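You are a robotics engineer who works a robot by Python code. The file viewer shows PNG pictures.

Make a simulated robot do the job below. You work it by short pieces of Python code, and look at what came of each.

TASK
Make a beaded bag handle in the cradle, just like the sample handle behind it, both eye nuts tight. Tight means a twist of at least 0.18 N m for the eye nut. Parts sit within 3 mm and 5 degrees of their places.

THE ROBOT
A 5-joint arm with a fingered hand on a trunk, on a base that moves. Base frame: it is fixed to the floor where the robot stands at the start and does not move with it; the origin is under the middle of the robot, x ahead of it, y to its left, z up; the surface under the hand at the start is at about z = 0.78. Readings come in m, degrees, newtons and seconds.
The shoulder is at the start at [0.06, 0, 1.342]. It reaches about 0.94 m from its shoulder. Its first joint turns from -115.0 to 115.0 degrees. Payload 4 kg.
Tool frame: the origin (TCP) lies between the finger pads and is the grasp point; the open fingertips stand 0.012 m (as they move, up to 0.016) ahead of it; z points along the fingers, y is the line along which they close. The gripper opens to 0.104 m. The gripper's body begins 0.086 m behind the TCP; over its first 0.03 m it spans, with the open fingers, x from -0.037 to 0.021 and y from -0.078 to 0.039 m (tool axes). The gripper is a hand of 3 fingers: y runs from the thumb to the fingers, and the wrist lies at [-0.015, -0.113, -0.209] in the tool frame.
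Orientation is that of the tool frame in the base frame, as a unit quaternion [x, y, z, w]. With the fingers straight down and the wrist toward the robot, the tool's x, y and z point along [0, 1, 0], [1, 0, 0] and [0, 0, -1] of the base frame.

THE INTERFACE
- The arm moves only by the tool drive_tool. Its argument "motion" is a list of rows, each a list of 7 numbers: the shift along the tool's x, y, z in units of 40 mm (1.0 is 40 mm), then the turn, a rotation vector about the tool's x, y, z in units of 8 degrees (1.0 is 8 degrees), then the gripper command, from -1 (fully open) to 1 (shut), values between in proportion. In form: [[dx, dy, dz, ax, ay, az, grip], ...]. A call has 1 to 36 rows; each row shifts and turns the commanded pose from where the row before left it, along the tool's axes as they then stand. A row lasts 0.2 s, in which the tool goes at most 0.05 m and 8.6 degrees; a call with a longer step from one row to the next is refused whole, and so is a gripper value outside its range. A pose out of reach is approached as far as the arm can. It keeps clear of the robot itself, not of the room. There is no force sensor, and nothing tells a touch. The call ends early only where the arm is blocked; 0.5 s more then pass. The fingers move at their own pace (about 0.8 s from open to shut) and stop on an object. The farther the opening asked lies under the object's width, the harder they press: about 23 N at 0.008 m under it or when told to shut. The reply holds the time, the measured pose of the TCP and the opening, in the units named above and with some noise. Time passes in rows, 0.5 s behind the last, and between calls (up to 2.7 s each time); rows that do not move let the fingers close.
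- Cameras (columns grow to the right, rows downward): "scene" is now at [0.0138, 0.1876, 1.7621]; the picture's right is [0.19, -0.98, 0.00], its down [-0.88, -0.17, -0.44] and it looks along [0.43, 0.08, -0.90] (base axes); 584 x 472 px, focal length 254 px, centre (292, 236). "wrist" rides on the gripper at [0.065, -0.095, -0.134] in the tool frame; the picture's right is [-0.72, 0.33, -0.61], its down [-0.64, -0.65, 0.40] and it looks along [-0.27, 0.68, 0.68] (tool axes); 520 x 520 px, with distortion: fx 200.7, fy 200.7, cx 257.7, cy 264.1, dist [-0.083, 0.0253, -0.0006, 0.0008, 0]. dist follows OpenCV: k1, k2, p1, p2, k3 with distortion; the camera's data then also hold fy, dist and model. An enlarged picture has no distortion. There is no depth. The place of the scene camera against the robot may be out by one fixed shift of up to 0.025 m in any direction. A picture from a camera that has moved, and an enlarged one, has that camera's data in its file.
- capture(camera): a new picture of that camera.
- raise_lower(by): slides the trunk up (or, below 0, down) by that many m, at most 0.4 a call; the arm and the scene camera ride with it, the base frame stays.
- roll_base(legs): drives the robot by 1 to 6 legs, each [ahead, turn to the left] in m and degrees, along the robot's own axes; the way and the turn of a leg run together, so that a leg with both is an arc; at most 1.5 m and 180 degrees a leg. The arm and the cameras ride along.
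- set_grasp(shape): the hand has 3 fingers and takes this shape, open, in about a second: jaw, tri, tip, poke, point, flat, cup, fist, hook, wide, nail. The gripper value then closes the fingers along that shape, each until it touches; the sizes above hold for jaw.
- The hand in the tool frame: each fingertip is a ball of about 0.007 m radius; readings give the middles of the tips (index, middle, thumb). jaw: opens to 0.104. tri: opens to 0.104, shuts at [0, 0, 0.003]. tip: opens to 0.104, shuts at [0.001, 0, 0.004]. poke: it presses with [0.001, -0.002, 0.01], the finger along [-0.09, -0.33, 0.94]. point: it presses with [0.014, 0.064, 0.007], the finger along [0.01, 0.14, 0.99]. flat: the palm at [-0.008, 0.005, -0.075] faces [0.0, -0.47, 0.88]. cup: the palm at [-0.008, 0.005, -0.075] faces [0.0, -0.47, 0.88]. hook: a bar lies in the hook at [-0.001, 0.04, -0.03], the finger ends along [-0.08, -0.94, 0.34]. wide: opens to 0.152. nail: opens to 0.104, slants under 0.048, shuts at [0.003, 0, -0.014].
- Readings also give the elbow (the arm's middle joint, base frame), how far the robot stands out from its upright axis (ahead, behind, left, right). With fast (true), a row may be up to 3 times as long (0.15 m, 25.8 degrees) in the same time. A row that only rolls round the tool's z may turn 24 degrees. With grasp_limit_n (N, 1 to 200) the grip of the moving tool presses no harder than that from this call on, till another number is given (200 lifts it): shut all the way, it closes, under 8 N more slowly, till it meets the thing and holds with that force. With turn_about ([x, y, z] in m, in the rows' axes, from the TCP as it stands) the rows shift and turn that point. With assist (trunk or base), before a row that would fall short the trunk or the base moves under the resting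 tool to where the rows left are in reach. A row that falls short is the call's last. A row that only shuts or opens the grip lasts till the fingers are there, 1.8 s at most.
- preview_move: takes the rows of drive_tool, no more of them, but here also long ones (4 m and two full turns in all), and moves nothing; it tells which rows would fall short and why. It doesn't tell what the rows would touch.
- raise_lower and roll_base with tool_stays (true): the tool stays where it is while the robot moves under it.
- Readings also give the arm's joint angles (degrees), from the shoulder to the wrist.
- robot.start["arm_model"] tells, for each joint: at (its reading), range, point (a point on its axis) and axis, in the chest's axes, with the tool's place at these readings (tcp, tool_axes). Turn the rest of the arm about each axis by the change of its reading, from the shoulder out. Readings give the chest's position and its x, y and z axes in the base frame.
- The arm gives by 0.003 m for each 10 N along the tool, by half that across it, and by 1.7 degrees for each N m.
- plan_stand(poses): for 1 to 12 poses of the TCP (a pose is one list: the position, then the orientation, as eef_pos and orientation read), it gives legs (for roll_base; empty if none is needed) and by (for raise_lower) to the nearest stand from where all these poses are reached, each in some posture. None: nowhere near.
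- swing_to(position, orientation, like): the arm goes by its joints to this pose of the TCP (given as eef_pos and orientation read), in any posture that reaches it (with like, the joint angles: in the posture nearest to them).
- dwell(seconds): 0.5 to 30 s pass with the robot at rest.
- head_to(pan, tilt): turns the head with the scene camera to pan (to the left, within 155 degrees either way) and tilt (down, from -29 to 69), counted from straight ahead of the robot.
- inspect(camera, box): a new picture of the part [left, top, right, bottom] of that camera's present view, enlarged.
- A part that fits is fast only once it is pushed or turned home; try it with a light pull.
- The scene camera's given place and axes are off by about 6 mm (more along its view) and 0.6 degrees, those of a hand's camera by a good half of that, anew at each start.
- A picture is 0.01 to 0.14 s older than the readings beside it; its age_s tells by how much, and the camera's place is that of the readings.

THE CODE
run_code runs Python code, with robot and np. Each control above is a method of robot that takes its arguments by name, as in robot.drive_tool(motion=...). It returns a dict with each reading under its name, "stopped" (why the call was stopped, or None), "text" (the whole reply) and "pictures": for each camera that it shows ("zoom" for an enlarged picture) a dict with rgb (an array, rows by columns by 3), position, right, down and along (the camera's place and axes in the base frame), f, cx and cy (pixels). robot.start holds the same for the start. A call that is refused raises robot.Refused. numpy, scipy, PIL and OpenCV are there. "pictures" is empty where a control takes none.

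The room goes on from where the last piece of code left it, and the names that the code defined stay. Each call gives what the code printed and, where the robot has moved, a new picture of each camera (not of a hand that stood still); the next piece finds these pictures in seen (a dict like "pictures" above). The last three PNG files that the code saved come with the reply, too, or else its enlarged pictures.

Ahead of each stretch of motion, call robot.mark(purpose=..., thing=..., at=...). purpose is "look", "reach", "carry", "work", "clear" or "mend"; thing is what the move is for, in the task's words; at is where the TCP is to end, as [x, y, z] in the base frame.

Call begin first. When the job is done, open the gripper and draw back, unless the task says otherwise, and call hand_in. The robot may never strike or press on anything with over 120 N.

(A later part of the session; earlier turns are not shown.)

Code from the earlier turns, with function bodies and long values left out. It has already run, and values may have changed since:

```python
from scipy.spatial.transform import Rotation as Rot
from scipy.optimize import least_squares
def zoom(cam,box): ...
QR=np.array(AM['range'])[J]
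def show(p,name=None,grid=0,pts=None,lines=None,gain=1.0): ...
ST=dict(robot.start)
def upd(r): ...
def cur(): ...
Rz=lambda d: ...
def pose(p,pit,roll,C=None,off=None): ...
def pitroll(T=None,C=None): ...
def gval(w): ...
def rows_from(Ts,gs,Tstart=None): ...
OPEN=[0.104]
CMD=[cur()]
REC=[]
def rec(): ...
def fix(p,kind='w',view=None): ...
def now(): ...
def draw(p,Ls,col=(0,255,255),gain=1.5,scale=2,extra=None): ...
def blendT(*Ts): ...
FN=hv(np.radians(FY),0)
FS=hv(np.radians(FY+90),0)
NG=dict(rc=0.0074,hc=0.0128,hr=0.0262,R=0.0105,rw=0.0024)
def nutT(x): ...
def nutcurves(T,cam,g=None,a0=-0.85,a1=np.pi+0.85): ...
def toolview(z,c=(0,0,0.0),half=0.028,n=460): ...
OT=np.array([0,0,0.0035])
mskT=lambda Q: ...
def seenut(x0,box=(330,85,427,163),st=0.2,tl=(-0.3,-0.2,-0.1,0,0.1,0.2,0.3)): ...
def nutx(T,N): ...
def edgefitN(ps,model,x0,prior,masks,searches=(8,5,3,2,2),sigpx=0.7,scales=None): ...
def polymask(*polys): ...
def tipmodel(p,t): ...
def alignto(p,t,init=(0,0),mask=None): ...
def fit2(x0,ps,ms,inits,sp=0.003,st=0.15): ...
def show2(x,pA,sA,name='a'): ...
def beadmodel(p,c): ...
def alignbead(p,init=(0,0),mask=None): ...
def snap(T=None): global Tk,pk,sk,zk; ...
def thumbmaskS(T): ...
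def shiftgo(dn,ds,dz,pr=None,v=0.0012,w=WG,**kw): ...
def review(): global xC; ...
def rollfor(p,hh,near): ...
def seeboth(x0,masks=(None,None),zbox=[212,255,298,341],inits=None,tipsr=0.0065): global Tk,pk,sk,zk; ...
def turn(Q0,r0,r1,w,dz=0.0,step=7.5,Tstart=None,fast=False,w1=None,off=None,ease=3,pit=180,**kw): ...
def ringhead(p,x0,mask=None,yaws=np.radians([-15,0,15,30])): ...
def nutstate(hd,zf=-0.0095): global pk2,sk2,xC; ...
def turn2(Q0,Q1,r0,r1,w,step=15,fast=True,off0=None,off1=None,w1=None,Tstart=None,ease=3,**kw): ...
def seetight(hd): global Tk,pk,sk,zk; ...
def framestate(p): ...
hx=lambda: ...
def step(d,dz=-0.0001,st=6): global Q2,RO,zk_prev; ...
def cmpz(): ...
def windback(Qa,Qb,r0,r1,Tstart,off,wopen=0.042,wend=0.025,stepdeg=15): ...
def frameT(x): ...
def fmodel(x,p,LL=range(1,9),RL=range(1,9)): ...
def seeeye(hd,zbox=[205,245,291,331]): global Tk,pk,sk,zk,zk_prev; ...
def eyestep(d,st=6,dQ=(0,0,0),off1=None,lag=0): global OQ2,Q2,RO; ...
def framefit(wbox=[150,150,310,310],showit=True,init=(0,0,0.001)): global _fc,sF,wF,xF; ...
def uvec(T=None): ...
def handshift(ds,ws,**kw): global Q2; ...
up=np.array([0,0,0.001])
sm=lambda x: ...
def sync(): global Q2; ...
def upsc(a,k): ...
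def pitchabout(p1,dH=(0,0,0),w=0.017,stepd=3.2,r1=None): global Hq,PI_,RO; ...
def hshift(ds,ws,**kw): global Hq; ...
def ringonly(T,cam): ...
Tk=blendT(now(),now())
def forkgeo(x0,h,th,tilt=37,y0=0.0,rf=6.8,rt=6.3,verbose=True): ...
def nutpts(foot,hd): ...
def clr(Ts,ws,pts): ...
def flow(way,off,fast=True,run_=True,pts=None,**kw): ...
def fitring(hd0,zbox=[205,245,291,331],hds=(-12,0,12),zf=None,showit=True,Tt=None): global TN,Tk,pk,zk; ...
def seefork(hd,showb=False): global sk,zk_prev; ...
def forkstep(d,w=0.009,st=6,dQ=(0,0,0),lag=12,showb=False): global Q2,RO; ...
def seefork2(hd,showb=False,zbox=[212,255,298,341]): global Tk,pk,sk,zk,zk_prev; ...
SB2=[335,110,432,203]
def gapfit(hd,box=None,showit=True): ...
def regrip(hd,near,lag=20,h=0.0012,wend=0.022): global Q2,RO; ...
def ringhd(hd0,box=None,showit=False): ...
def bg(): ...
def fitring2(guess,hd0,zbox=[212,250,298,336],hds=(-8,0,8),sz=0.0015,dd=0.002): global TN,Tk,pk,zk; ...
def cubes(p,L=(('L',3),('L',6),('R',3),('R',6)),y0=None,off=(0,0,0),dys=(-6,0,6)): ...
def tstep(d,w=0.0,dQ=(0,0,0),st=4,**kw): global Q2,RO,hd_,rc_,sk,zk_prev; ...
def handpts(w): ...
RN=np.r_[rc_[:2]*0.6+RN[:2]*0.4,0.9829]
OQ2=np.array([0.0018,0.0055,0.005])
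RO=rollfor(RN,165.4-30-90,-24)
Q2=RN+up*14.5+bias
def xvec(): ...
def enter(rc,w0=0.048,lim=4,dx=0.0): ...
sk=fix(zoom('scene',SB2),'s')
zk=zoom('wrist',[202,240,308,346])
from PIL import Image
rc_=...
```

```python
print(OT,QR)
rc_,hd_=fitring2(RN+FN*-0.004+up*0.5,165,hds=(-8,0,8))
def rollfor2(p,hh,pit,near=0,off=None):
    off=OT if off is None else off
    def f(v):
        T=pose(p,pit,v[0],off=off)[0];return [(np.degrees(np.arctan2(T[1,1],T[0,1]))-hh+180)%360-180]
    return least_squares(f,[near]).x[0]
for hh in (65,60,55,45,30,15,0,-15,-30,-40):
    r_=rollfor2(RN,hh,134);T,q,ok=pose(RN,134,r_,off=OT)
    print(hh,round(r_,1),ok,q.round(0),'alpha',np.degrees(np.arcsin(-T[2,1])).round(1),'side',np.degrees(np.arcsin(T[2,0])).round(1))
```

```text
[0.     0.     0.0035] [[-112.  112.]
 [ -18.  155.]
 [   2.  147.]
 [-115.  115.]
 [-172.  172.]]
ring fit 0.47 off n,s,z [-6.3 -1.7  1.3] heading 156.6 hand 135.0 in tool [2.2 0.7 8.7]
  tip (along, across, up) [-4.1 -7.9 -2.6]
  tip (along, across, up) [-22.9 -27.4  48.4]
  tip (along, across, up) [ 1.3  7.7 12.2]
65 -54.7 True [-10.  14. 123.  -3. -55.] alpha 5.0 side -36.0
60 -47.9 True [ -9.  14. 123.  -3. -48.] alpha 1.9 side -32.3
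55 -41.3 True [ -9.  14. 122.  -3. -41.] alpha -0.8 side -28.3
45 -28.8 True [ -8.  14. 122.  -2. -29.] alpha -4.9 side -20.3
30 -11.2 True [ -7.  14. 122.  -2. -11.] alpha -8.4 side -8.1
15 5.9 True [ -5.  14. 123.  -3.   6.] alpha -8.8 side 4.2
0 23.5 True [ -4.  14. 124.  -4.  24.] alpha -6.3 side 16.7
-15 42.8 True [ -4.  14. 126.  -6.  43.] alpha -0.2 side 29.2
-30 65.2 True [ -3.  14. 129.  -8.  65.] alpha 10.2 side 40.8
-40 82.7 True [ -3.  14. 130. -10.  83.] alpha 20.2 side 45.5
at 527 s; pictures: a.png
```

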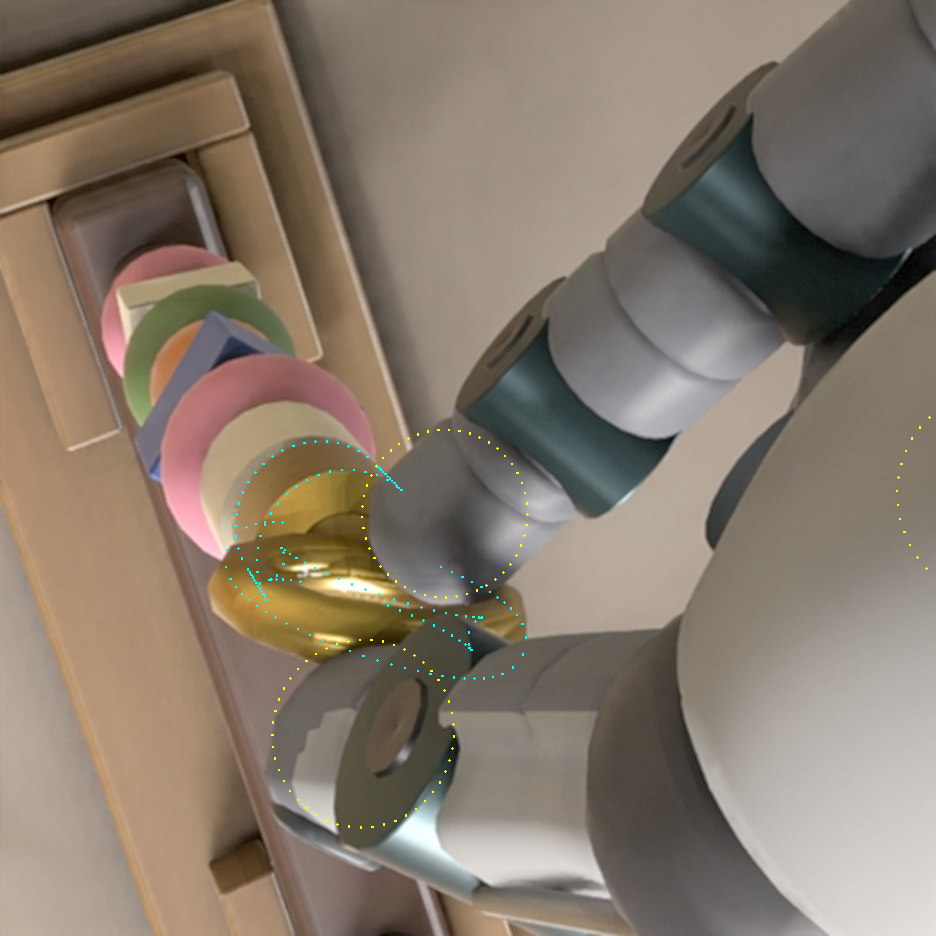

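```python
OP=np.array([0.001,0.0,0.004])
def ballpos(T,w): 
    return [(T@[0.0012,0.007+w/2,0.0045,1])[:3],(T@[0.0006,-0.008-w/2,0.0038,1])[:3]]
def inring(p,rc,hd):
    return Rz(-hd)@(p-rc)
def wired(v):
    rad=np.hypot(v[0],v[2]);d=np.hypot(rad-0.0106,v[1])-0.0094
    # collar and cone
    r_=np.hypot(v[0],v[1]);dc=min(np.hypot(max(r_-0.0077,0),max(v[2]+0.0135,0)),np.hypot(max(r_-0.004,0),max(v[2]+0.0105,0)))-0.007
    return min(d,dc)
Tn=blendT(now(),cur());M0=(Tn@np.r_[OP,1])[:3];p0_,r0_=pitroll(Tn);print((M0-RN)*1e3,p0_,r0_)
r1_=rollfor2(RN,57,135,off=OP)
n=18;tt=np.linspace(0,1,n+1)[1:];sm=lambda x:(lambda y:y*y*(3-2*y))(np.clip(x,0,1))
Ts=[];ws=[]
for t in tt:
    w=0.006+0.017*sm(t/0.45);a=sm((t-0.1)/0.9)
    pit=p0_+(135-p0_)*a;ro=r0_+(r1_-r0_)*a
    # keep the index ball near the height of the eye's middle; the middle of the tips drifts to the ring's axis
    xy=M0[:2]+(RN[:2]-M0[:2])*sm((t-0.15)/0.6)
    T=pose(np.r_[xy,RN[2]],pit,ro,off=OP)[0];zi=ballpos(T,w)[0][2]-RN[2]
    z=RN[2]-zi*(1-sm((t-0.7)/0.3))+(-0.001)*(1-sm(t/0.3))
    T=pose(np.r_[xy,z],pit,ro,off=OP)[0];Ts.append(T);ws.append(w)
    b=[inring(x,RN,165) for x in ballpos(T,w)];print(round(t,2),round(pit),round(w,3),((np.r_[xy,z]-RN)*1e3).round(1),[(x*1e3).round(1).tolist() for x in b],[round(wired(x)*1e3,1) for x in b])
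Ta=pose(M0,p0_,r0_,off=OP)[0];rows=rows_from(Ts,[gval(w) for w in ws],Ta);print(robot.preview_move(motion=rows)['text'][:80],np.abs(rows).max(0).round(2))
```

```text
[-3.6485 -1.6512  5.584 ] 180.11923150099045 -23.178874603886975
0.06 180 0.007 [-3.6 -1.7  5.7] [[-0.7, -4.4, -0.9], [7.2, 10.5, 12.7]] [np.float64(1.0), np.float64(1.8)]
0.11 180 0.009 [-3.6 -1.7  6.5] [[-1.1, -5.1, -0.7], [7.6, 11.1, 14.1]] [np.float64(1.2), np.float64(3.0)]
0.17 179 0.011 [-3.6 -1.6  7.5] [[-1.7, -6.1, -0.4], [8.1, 12.1, 15.8]] [np.float64(1.4), np.float64(4.7)]
0.22 178 0.014 [-3.5 -1.6  8.4] [[-2.4, -7.5, -0.2], [8.7, 13.3, 17.3]] [np.float64(1.7), np.float64(6.5)]
0.28 176 0.017 [-3.2 -1.5  9. ] [[-3.4, -9.1, -0.0], [9.2, 14.6, 18.2]] [np.float64(2.2), np.float64(8.2)]
0.33 173 0.02 [-2.8 -1.3  9.1] [[-4.4, -10.8, 0.0], [9.5, 15.8, 18.4]] [np.float64(3.1), np.float64(9.3)]
0.39 169 0.022 [-2.4 -1.1  8.8] [[-5.2, -12.4, 0.0], [9.5, 16.7, 17.7]] [np.float64(4.1), np.float64(9.8)]
0.44 165 0.023 [-1.9 -0.8  8. ] [[-5.8, -13.6, 0.0], [9.2, 17.3, 16.2]] [np.float64(5.1), np.float64(9.7)]
0.5 161 0.023 [-1.4 -0.6  7. ] [[-6.2, -14.5, 0.0], [8.7, 17.5, 14.1]] [np.float64(5.8), np.float64(9.1)]
0.56 157 0.023 [-0.9 -0.4  6. ] [[-6.5, -15.3, 0.0], [8.2, 17.6, 12.1]] [np.float64(6.5), np.float64(8.7)]
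0.61 153 0.023 [-0.5 -0.2  5. ] [[-6.7, -16.0, 0.0], [7.7, 17.7, 10.0]] [np.float64(7.1), np.float64(8.5)]
0.67 149 0.023 [-0.2 -0.1  4. ] [[-6.7, -16.6, 0.0], [7.2, 17.9, 8.0]] [np.float64(7.6), np.float64(8.5)]
0.72 145 0.023 [-0.  -0.   3.1] [[-6.6, -17.0, -0.0], [6.7, 18.1, 6.2]] [np.float64(8.0), np.float64(8.7)]
0.78 142 0.023 [0. 0. 2.] [[-6.4, -17.2, -0.4], [6.4, 18.3, 4.3]] [np.float64(8.3), np.float64(9.1)]
0.83 139 0.023 [0. 0. 1.] [[-6.1, -17.4, -0.7], [6.2, 18.4, 2.7]] [np.float64(8.5), np.float64(9.4)]
0.89 137 0.023 [0.  0.  0.4] [[-6.0, -17.5, -0.9], [6.0, 18.5, 1.6]] [np.float64(8.7), np.float64(9.7)]
0.94 135 0.023 [0.  0.  0.1] [[-5.8, -17.5, -0.9], [5.8, 18.6, 0.9]] [np.float64(8.8), np.float64(9.8)]
1.0 135 0.023 [0. 0. 0.] [[-5.8, -17.6, -0.9], [5.8, 18.6, 0.7]] [np.float64(8.8), np.float64(9.8)]
every row is in reach
fingertips at the last pose, as now bent (base frame): [[0 [0.01 0.02 0.02 0.44 0.38 0.05 0.87]
at 527 s; pictures: scene, wrist
```

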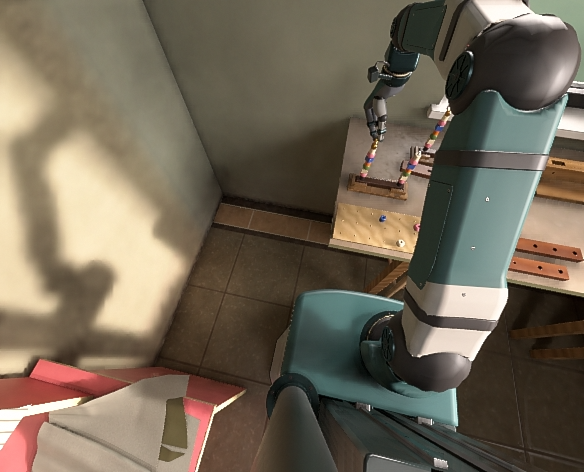

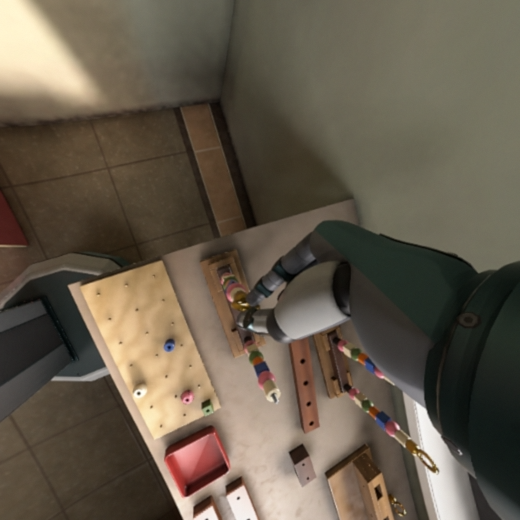

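```python
robot.mark(purpose='reach',thing='left eye nut',at=RN.round(4).tolist())
r=upd(robot.drive_tool(motion=rows));CMD[0]=Ts[-1];OPEN[0]=ws[-1];Tk=rec()
PM=RN.copy();PP=135.;PR=r1_
print(r['t'],r['stopped'],r['opening'],r['joint angles'],(np.array(r['fingertips'])*1e3).round(1).tolist(),'cam-cmd',((Tk[:3,3]-Ts[-1][:3,3])*1e3).round(1))
sk=fix(zoom('scene',SB2),'s');framestate(sk);show(draw(sk,[],scale=1.7,gain=1.4),'b')
rc_,hd_=fitring2(RN,165,hds=(-8,0,8))
```

```text
531.1 None 0.0206 [-9.0, 14.2, 0.0, 122.0, 0.0, -1.0, -44.1] [[-0.4, 18.9, 3.9], [-8.7, -3.2, -47.1], [-0.2, -18.6, 3.6]] cam-cmd [-0.5 -1.3 -1.7]
frame (right, down mm) L1: [ 2.  -0.1] L5: [1.3 1.7] R1: [1.3 0.7] R5: [0.9 0.6]
ring fit 0.74 off n,s,z [-0.5 -0.1  0.9] heading 166.6 hand 147.6 in tool [0.4 0.5 2. ]
  tip (along, across, up) [ -7.7 -16.7  -1.6]
  tip (along, across, up) [16.1 -2.8 47.3]
  tip (along, across, up) [ 5.1 18.5 -0.7]
at 531 s; pictures: scene, wrist, b.png, a.png
```

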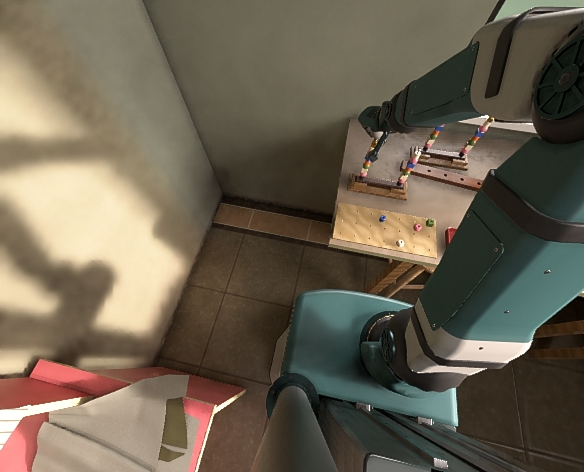

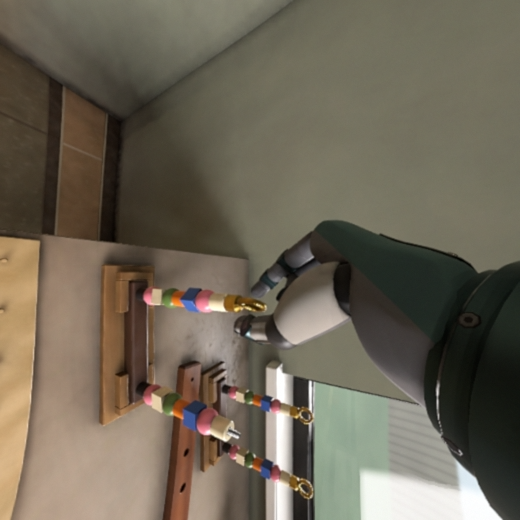

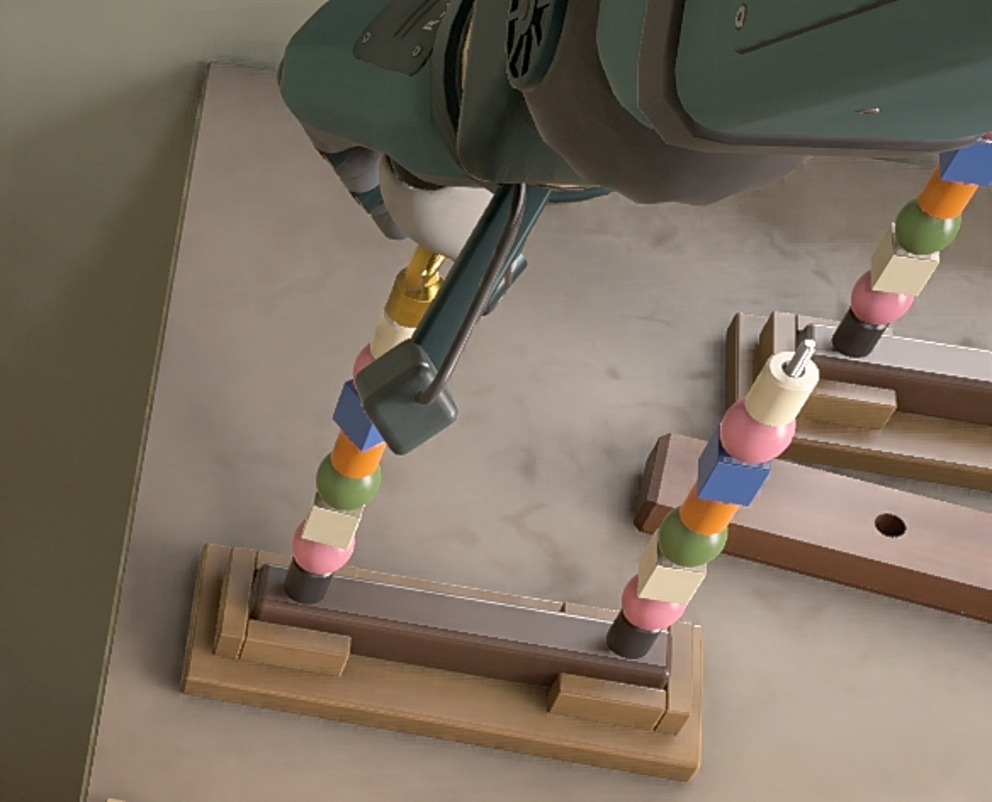

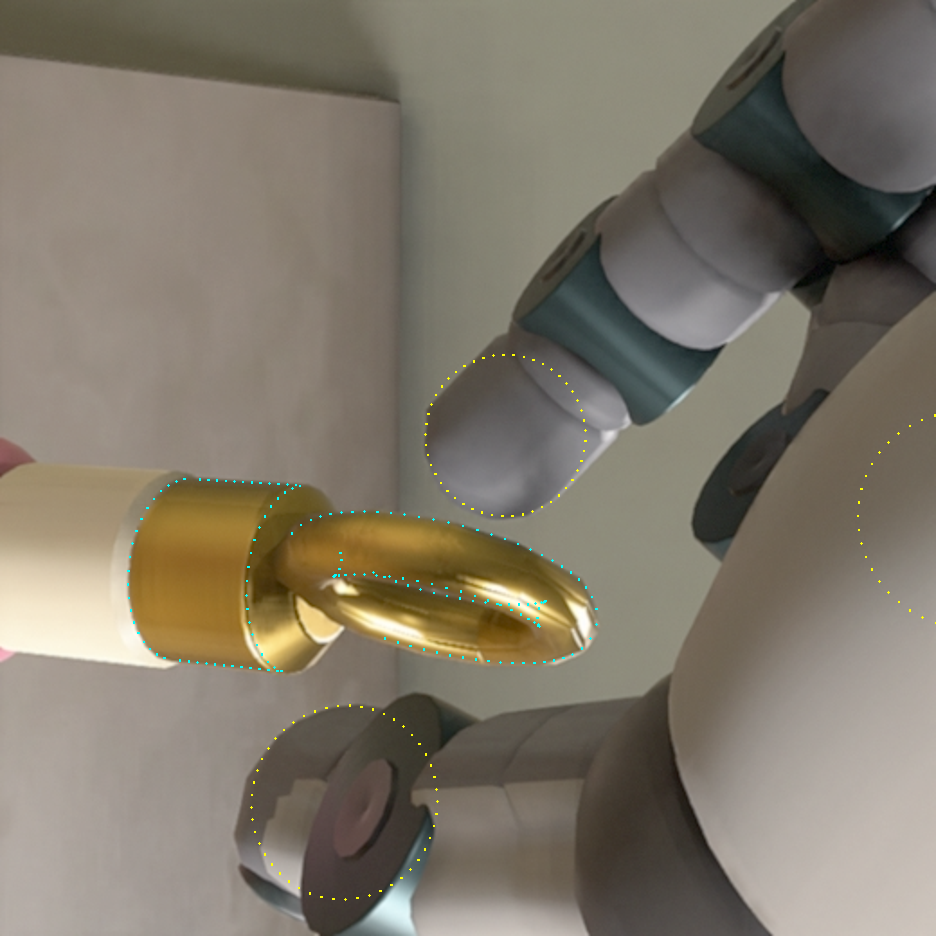

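```python
def pmove(dM=(0,0,0),dr=0,dp=0,ws=None,n=None,st=4,ease=3,**kw):
    """move the middle of the pinch by dM, roll by dr and pitch by dp about it"""
    global PM,PP,PR
    dM=np.array(dM,float)
    if n is None: n=max(2,int(np.ceil(max(abs(dr),abs(dp))/st+ease*0.75)))
    v=np.minimum(1,np.minimum((np.arange(n)+0.75)/ease,(n-np.arange(n)-0.25)/ease)*1.15);s=np.cumsum(v)/v.sum()
    ws=[OPEN[0]]*n if ws is None else list(ws)
    s=np.r_[s,np.ones(max(0,len(ws)-n))];ws=ws+[ws[-1]]*(len(s)-len(ws))
    out=[pose(PM+dM*a,PP+dp*a,PR+dr*a,off=OP) for a in s];assert all(o[2] for o in out);Ts=[o[0] for o in out]
    rows=rows_from(Ts,[gval(w) for w in ws],CMD[0]);tx=robot.preview_move(motion=rows)['text'];assert tx.startswith('every row is in reach'),tx
    r=upd(robot.drive_tool(motion=rows,**kw));CMD[0]=Ts[-1];PM=PM+dM;PP+=dp;PR+=dr;OPEN[0]=ws[-1];Tk=rec()
    tw=lambda T:np.degrees(Rot.from_matrix(T[:3,:3]@CMD[0][:3,:3].T).as_rotvec()).round(2)
    print('t',r['t'],r['stopped'],'open',r['opening'],'roll',round(PR,1),r['joint angles'],'tips',(np.array(r['fingertips'])[[0,2]]*1e3).round(1).tolist(),'cam-cmd',((Tk[:3,3]-Ts[-1][:3,3])*1e3).round(1),'twist cam',tw(Tk),'eef',tw(cur()))
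    print('closing heading',round(np.degrees(np.arctan2(CMD[0][1,1],CMD[0][0,1])),1));return r
def pcheck(hd0,hds=(-8,0,8),guess=None,showb=True):
    global sk,rc_,hd_
    sk=fix(zoom('scene',SB2),'s');framestate(sk)
    if showb: show(draw(sk,[],scale=1.5,gain=1.4),'b')
    rc_,hd_=fitring2(rc_ if guess is None else guess,hd0,hds=hds,dd=0.0015)
dM=rc_-(Tk@np.r_[0.0005,-0.0003,0.004,1])[:3];print(dM*1e3)
robot.mark(purpose='work',thing='left eye nut',at=RN.round(4).tolist())
pmove(dM,n=2,ws=[0.019,0.014,0.009,0.004,0.0,0.0],grasp_limit_n=4)
pcheck(166)
```

```text
[-0.3128  1.2217  1.7707]
t 533.1 None open 0.0037 roll -43.9 [-9.2, 14.1, 0.0, 122.0, 0.0, -0.8, -44.0] tips [[1.4, 7.6, 3.8], [-0.2, -7.0, 1.6]] cam-cmd [-1.1  1.1 -0.6] twist cam [-0.06  0.21  0.07] eef [-0.14  0.14 -0.02]
closing heading 57.2
frame (right, down mm) L1: [ 1.1 -0.8] L5: [0.5 0.2] R1: [ 0.6 -0. ] R5: [ 0.  -0.8]
ring fit 0.51 off n,s,z [ 4.8  1.4 -0.3] heading 167.0 hand 147.8 in tool [-2.   3.6  7.3]
  tip (along, across, up) [ 3.  -5.4  1.2]
  tip (along, across, up) [23.8 -2.4 56.7]
  tip (along, across, up) [7.6 8.3 4.4]
at 533 s; pictures: scene, wrist, b.png, a.png
```

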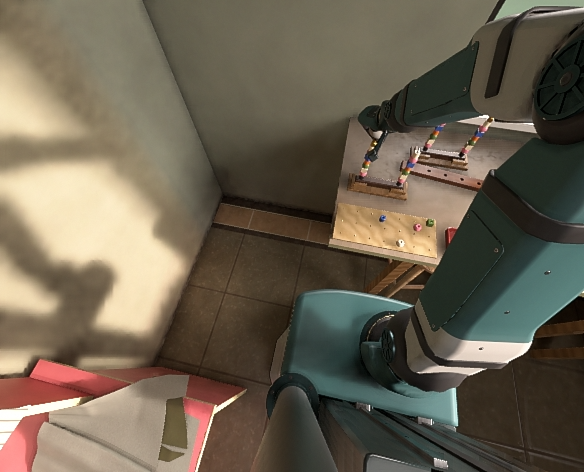

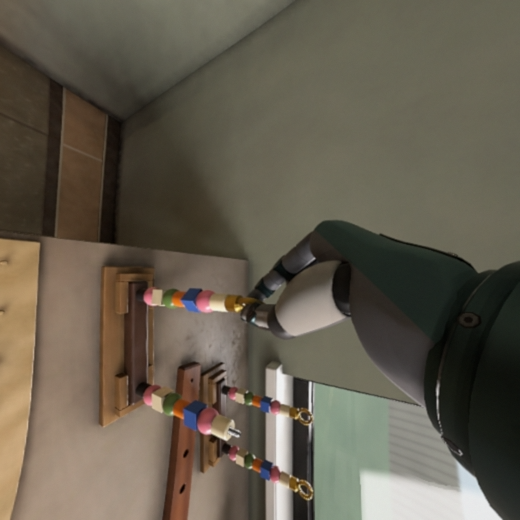

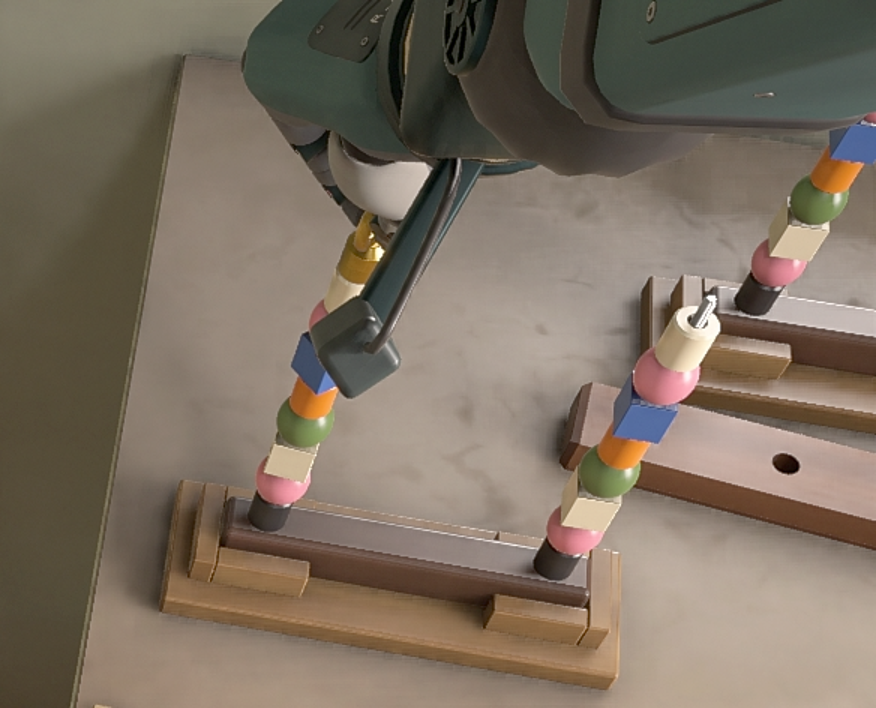

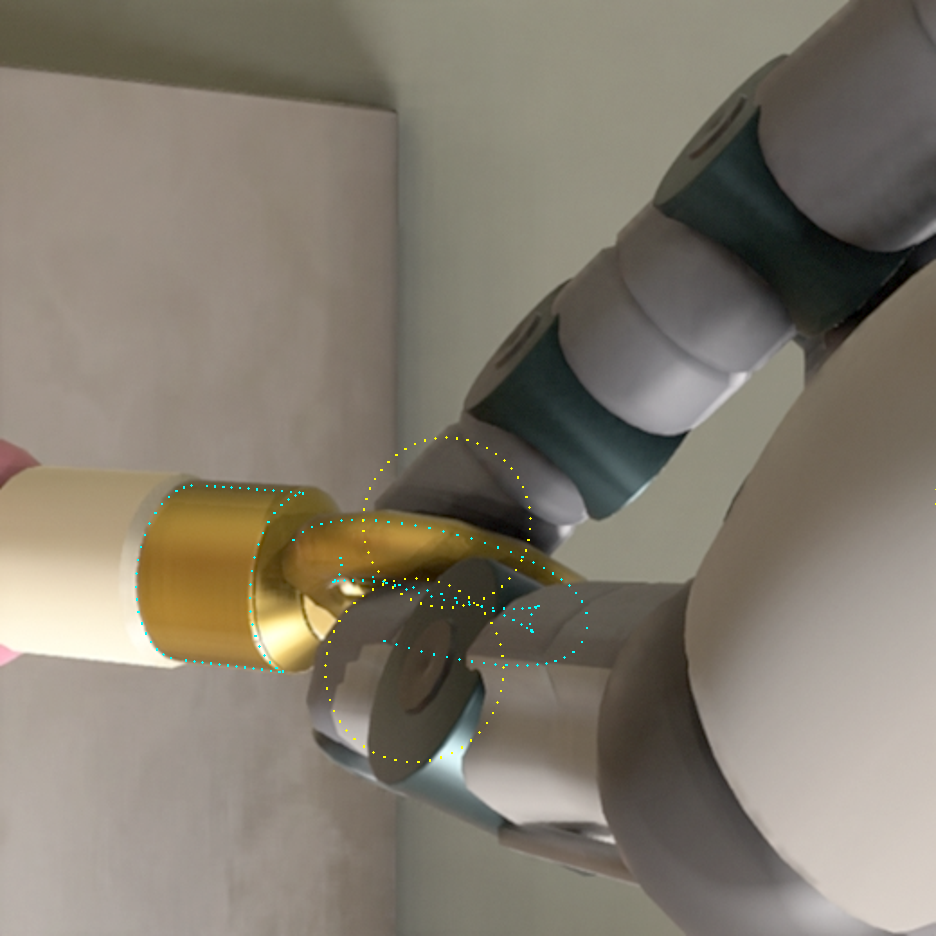

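```python
zk0=zk
pmove(dr=35,st=4)
pcheck(150,hds=(-10,0,10),guess=RN+up*0.5)
```

```text
t 535.6 None open 0.0034 roll -8.9 [-6.6, 14.0, 0.0, 121.8, 0.0, -0.6, -9.0] tips [[1.4, 7.6, 3.8], [-1.3, -8.7, 2.8]] cam-cmd [ 0.   0.9 -0.3] twist cam [0.02 0.06 0.1 ] eef [-0.11  0.14  0.11]
closing heading 28.1
frame (right, down mm) L1: [ 1.9 -0.4] L5: [ 1.8 -0. ] R1: [1.4 0.6] R5: [1.2 0.2]
ring fit 0.54 off n,s,z [ 2.6 -0.7  0.8] heading 162.9 hand 117.2 in tool [-2.1  1.8  5.2]
  tip (along, across, up) [-1.4 -6.5  1.8]
  tip (along, across, up) [ 8.   9.4 58.2]
  tip (along, across, up) [8.3 6.9 0.9]
at 536 s; pictures: scene, wrist, b.png, a.png
```

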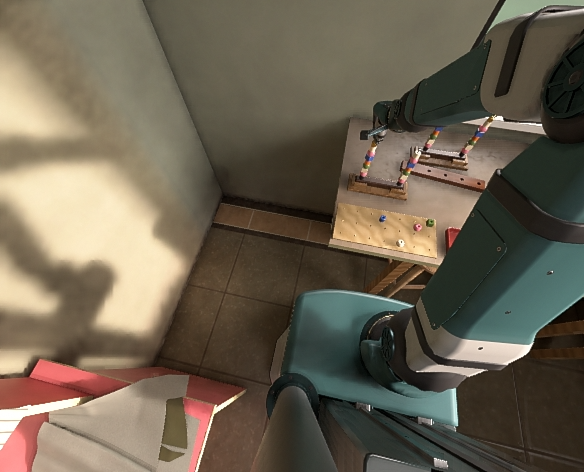

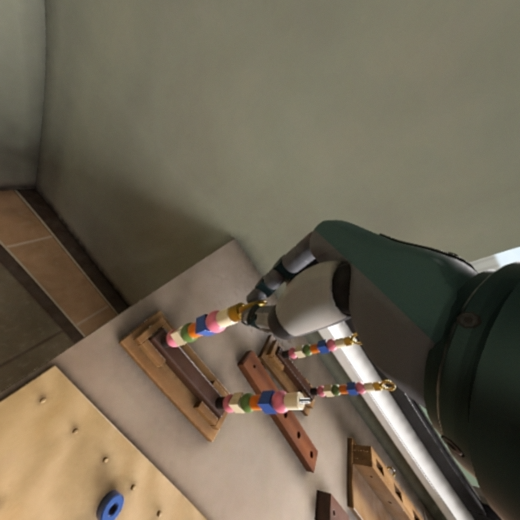

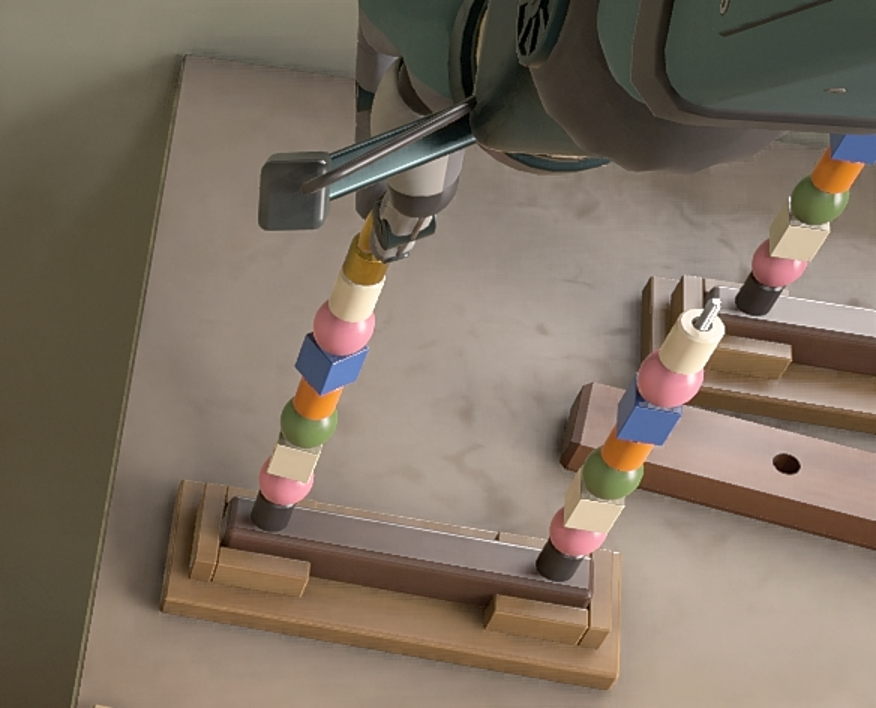

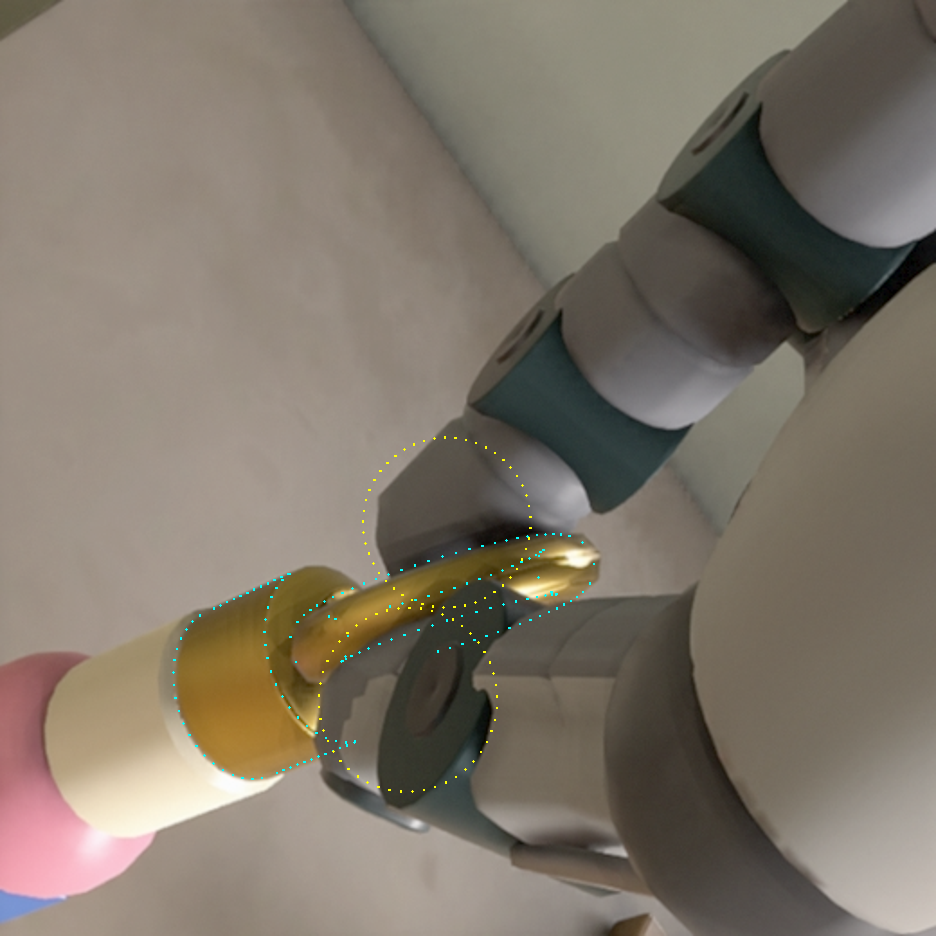

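```python
zk0=zk
pmove(dr=8,st=2.5,grasp_limit_n=9)
pcheck(152,hds=(-10,0,10),guess=RN+up*0.5)
```

```text
t 538.0 None open 0.0024 roll -0.9 [-5.8, 14.0, 0.0, 122.0, 0.0, -0.9, -0.9] tips [[1.7, 5.1, 3.5], [-3.8, -5.8, 1.7]] cam-cmd [ 1.6 -0.3 -0.2] twist cam [ 0.04  0.01 -0.25] eef [-0.13  0.01 -0.15]
closing heading 21.0
frame (right, down mm) L1: [ 2.  -0.6] L5: [ 3.5 -1.3] R1: [1.6 0.6] R5: [ 2.7 -0.2]
ring fit 0.51 off n,s,z [ 2.4 -2.   1. ] heading 163.0 hand 110.9 in tool [-1.8  1.1  4.8]
  tip (along, across, up) [-0.8 -5.1  1.8]
  tip (along, across, up) [ 4.8 11.9 62.2]
  tip (along, across, up) [4.6 6.  2.2]
at 538 s; pictures: scene, wrist, b.png, a.png
```

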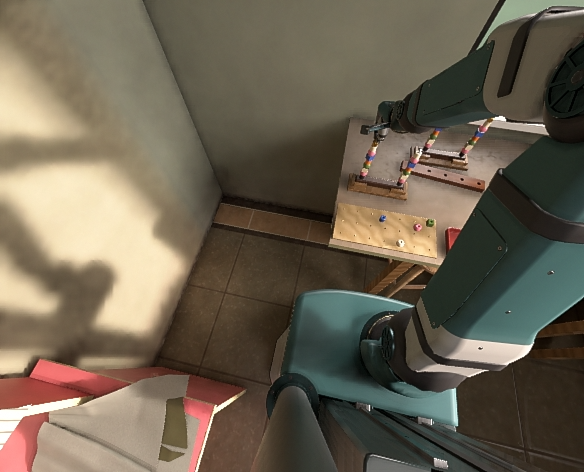

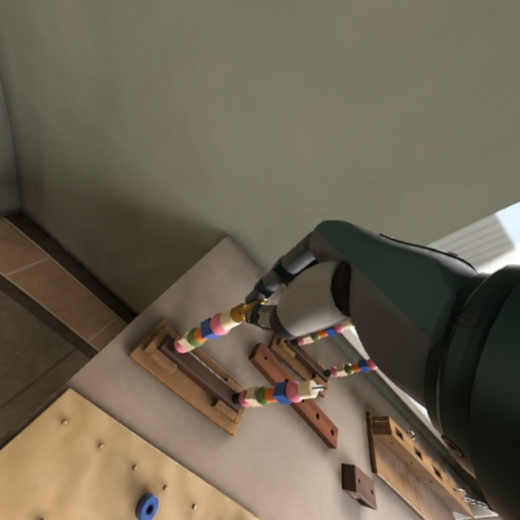

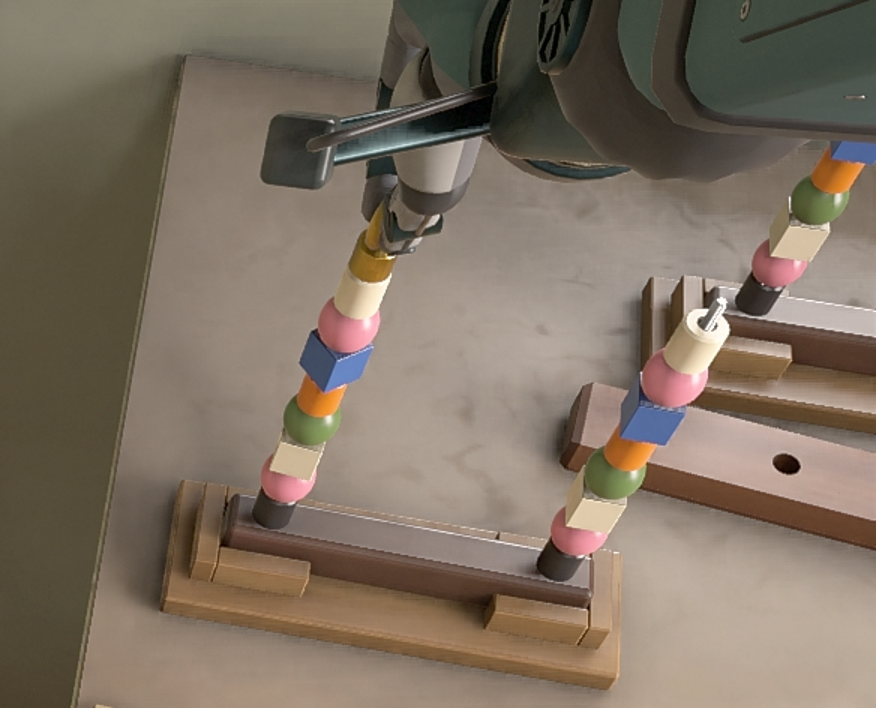

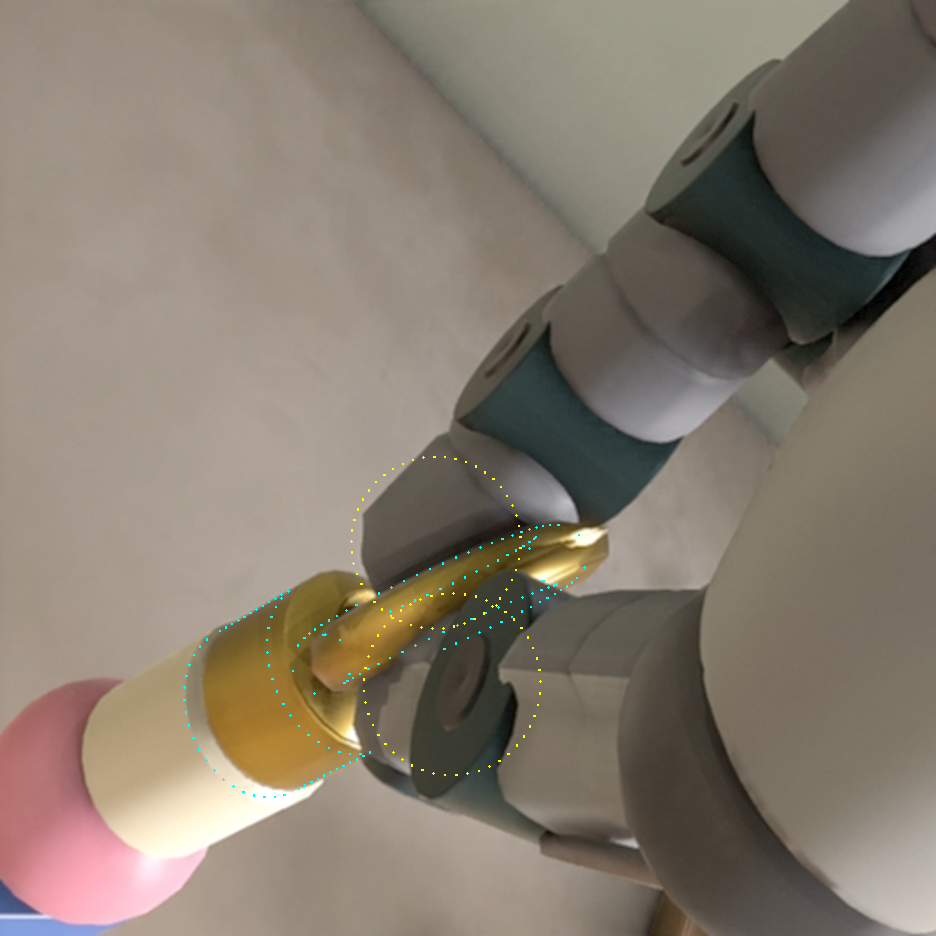

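```python
a=zoom('wrist',[120,310,260,450]);b=zoom('scene',[345,160,410,205])
show(upsc(a,2) if False else np.array(Image.fromarray(a['rgb']).resize((1100,1100),Image.LANCZOS)),'a',gain=1.5)
show(np.array(Image.fromarray(b['rgb']).resize((1300,900),Image.LANCZOS)),'b',gain=1.5)
```

```text
at 538 s; pictures: a.png, b.png
```

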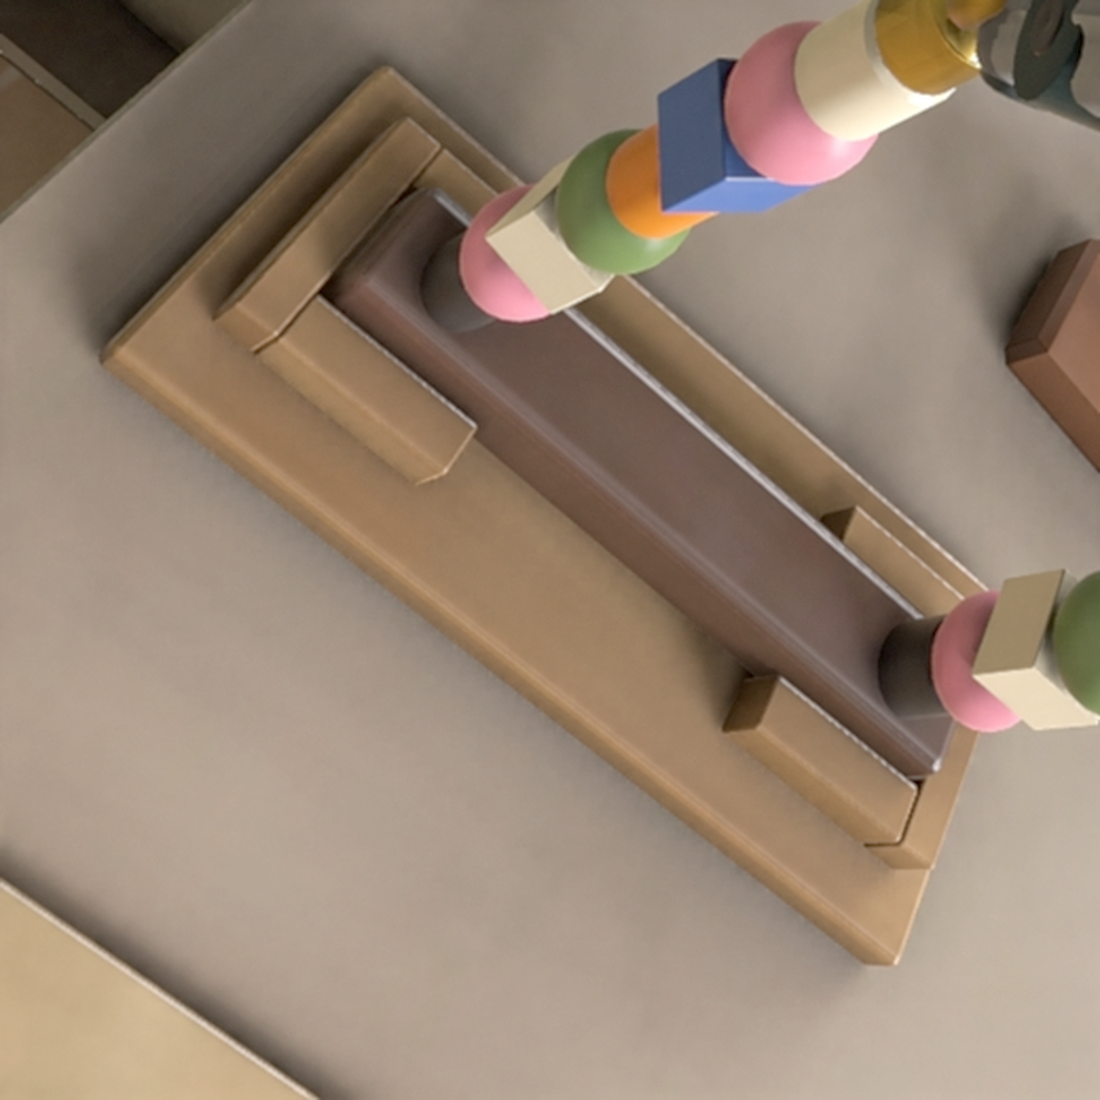

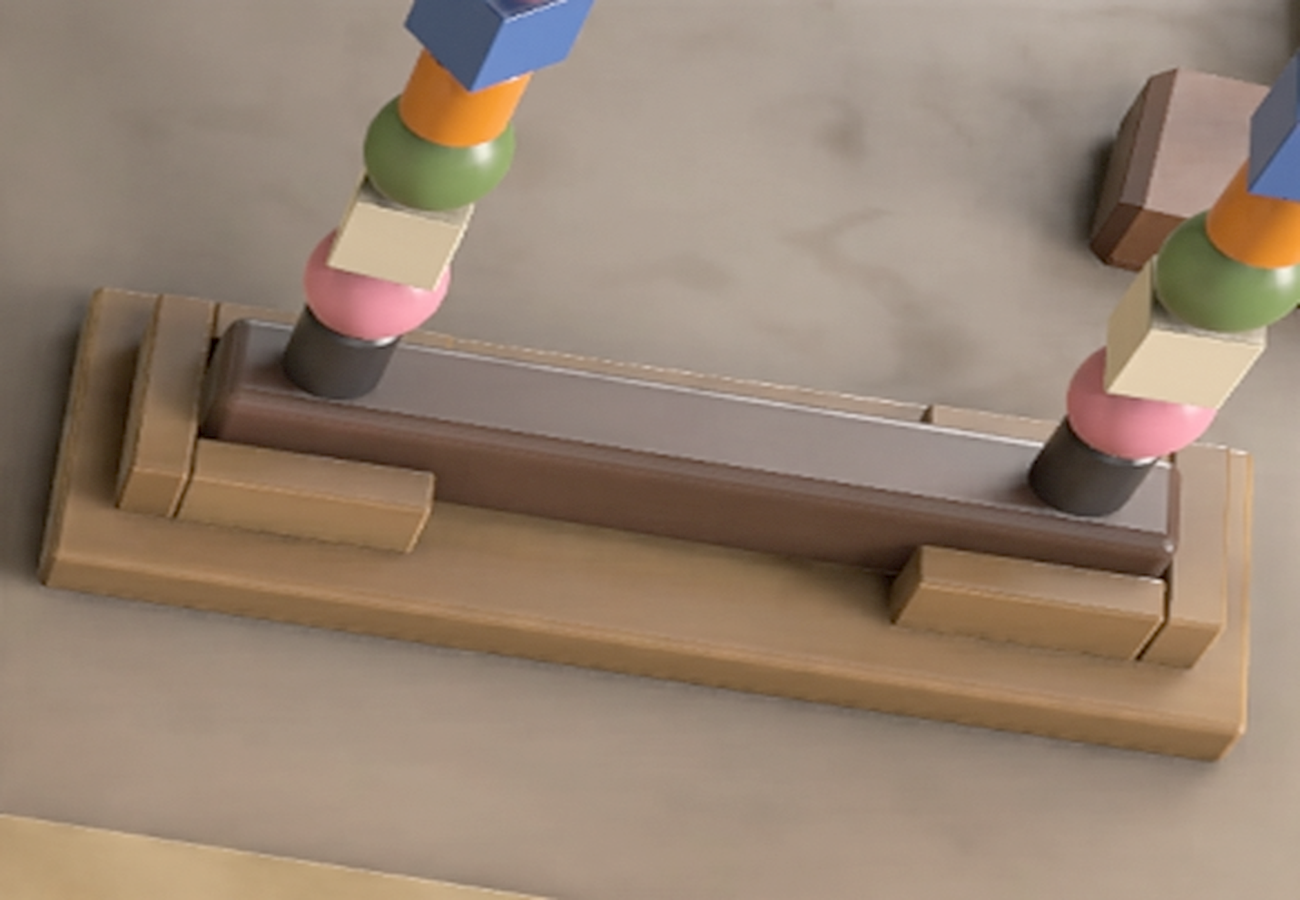

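```python
tw=lambda T,C:np.degrees(Rot.from_matrix(T[:3,:3]@C[:3,:3].T).as_rotvec())
def avgpose(n=30):
    Ts=[now() for _ in range(n)];W_=np.array([tw(T,CMD[0]) for T in Ts]);P_=np.array([T[:3,3]-CMD[0][:3,3] for T in Ts])*1e3
    print('twist',W_.mean(0).round(3),'sd',W_.std(0).round(3),'shift',P_.mean(0).round(2),'sd',P_.std(0).round(2));return W_.mean(0),P_.mean(0)
avgpose()
for R_ in REC[-25:]:
    print(np.round(pitroll(R_['cmd'])),tw(R_['cam'],R_['cmd']).round(2),tw(R_['eef'],R_['cmd']).round(2),tw(R_['fk'],R_['cmd']).round(2))
r=robot.capture(camera='wrist');print(r['text'])
```

```text
twist [ 0.044  0.012 -0.245] sd [0. 0. 0.] shift [ 1.6  -0.33 -0.19] sd [0. 0. 0.]
[180.  25.] [ 0.17 -0.43 -0.07] [ 0.11 -0.26  0.1 ] [ 0.11 -0.28 -0.07]
[180.  65.] [-0.04 -0.26 -0.35] [ 0.01 -0.19 -0.41] [ 0.03 -0.1  -0.34]
[180. 105.] [-0.06 -0.23 -0.24] [-0.03 -0.25 -0.25] [ 0.07 -0.19 -0.21]
[180. 138.] [-0.03  0.01 -0.28] [ 0.02 -0.04 -0.23] [ 0.03 -0.1  -0.12]
[180. 171.] [-0.18  0.18 -0.02] [-0.07  0.08  0.1 ] [ 0.01 -0.01  0.01]
[180. -18.] [ 0.26 -0.39 -0.31] [ 0.07 -0.37 -0.24] [ 0.15 -0.37 -0.25]
[180.  17.] [ 0.11 -0.49  0.15] [ 0.14 -0.46  0.11] [ 0.11 -0.29  0.03]
[180.  42.] [-0.07 -0.2  -0.09] [ 0.03 -0.06 -0.06] [ 0. -0.  0.]
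[180.  54.] [ 0.02 -0.36  0.06] [ 0.06 -0.4   0.09] [ 0.12 -0.38  0.01]
[180.  54.] [ 0.   -0.33  0.03] [ 0.16 -0.35  0.07] [ 0.12 -0.38  0.11]
[180.  54.] [ 0.09 -0.26 -0.29] [ 0.12 -0.21 -0.27] [ 0.04 -0.12 -0.23]
[180.  69.] [-0.11 -0.1   0.09] [0.   0.02 0.14] [-0.    0.    0.03]
[180.  69.] [-0.09 -0.14  0.04] [ 0.06 -0.15 -0.03] [ 0.03 -0.09  0.03]
[180.  84.] [-0.17 -0.12 -0.14] [-0.03 -0.02 -0.04] [ 0.   -0.01  0.02]
[180. 114.] [-0.15 -0.13  0.09] [-0.05 -0.05  0.08] [ 0.02 -0.09  0.13]
[180. 142.] [-0.   -0.22  0.29] [ 0.01 -0.11  0.36] [ 0.06 -0.2   0.16]
[180. 171.] [-0.05 -0.17  0.27] [ 0.1  -0.29  0.36] [ 0.11 -0.28  0.28]
[208. 171.] [ 0.02 -0.37 -0.04] [ 0.13 -0.31  0.02] [ 0.19 -0.44 -0.02]
[208. 171.] [ 0.08 -0.29 -0.04] [ 0.03 -0.25  0.02] [ 0.16 -0.37 -0.1 ]
[180. -23.] [-0.14  0.2  -0.14] [-0.13  0.36 -0.13] [-0.12  0.29  0.01]
[180. -23.] [ 0.02  0.14 -0.14] [-0.06  0.1  -0.06] [-0.09  0.18 -0.11]
[135. -44.] [-0.1   0.21  0.04] [-0.16  0.02  0.12] [-0.16  0.15  0.09]
[135. -44.] [-0.06  0.21  0.07] [-0.14  0.14 -0.02] [-0.15  0.25  0.05]
[135.  -9.] [0.02 0.06 0.1 ] [-0.11  0.14  0.11] [-0.13  0.17  0.1 ]
[135.  -1.] [ 0.04  0.01 -0.25] [-0.13  0.01 -0.15] [-0.01  0.09 -0.17]
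taken
at 538 s; pictures: none, as the robot has not moved
```

```python
BGB=[[20,330,150,460],[150,370,280,500],[290,380,420,510],[20,170,150,300]]
def bgshots(): return dict(p=[zoom('wrist',b) for b in BGB],T=now(),q=list(ST['joint angles']),tips=np.array(ST['fingertips']))
BG=[bgshots()]
r=upd(robot.drive_tool(motion=[[0,0,0,0,0,0,gval(0.0035)]]*3,grasp_limit_n=200));OPEN[0]=0.0035;Tk=rec()
print(r['t'],r['opening'],r['joint angles'],(np.array(r['fingertips'])*1e3).round(1).tolist(),'twist',tw(Tk,CMD[0]).round(3),((Tk[:3,3]-CMD[0][:3,3])*1e3).round(2))
BG.append(bgshots())
pcheck(160,hds=(-10,0,10),guess=RN+up*0.5-FS*0.002)
```

```text
539.1 0.0019 [-5.9, 14.0, 0.0, 122.1, 0.0, -0.9, -1.0] [[0.9, 11.6, 4.8], [-9.4, -4.5, -46.8], [0.4, -12.0, 4.1]] twist [ 0.103  0.056 -0.01 ] [-0.7  -1.58 -1.81]
frame (right, down mm) L1: [ 3.1 -2.6] L5: [ 4.4 -3.9] R1: [ 2.1 -0.5] R5: [ 3.2 -2.4]
ring fit 0.42 off n,s,z [-3.2  0.4  0.9] heading 162.2 hand 110.9 in tool [ 1.3 -2.3  3.3]
  tip (along, across, up) [-11.1  -8.4   0.4]
  tip (along, across, up) [ 1.1 13.2 49.5]
  tip (along, across, up) [ 6.8  6.7 -2.1]
at 539 s; pictures: scene, wrist, b.png, a.png
```

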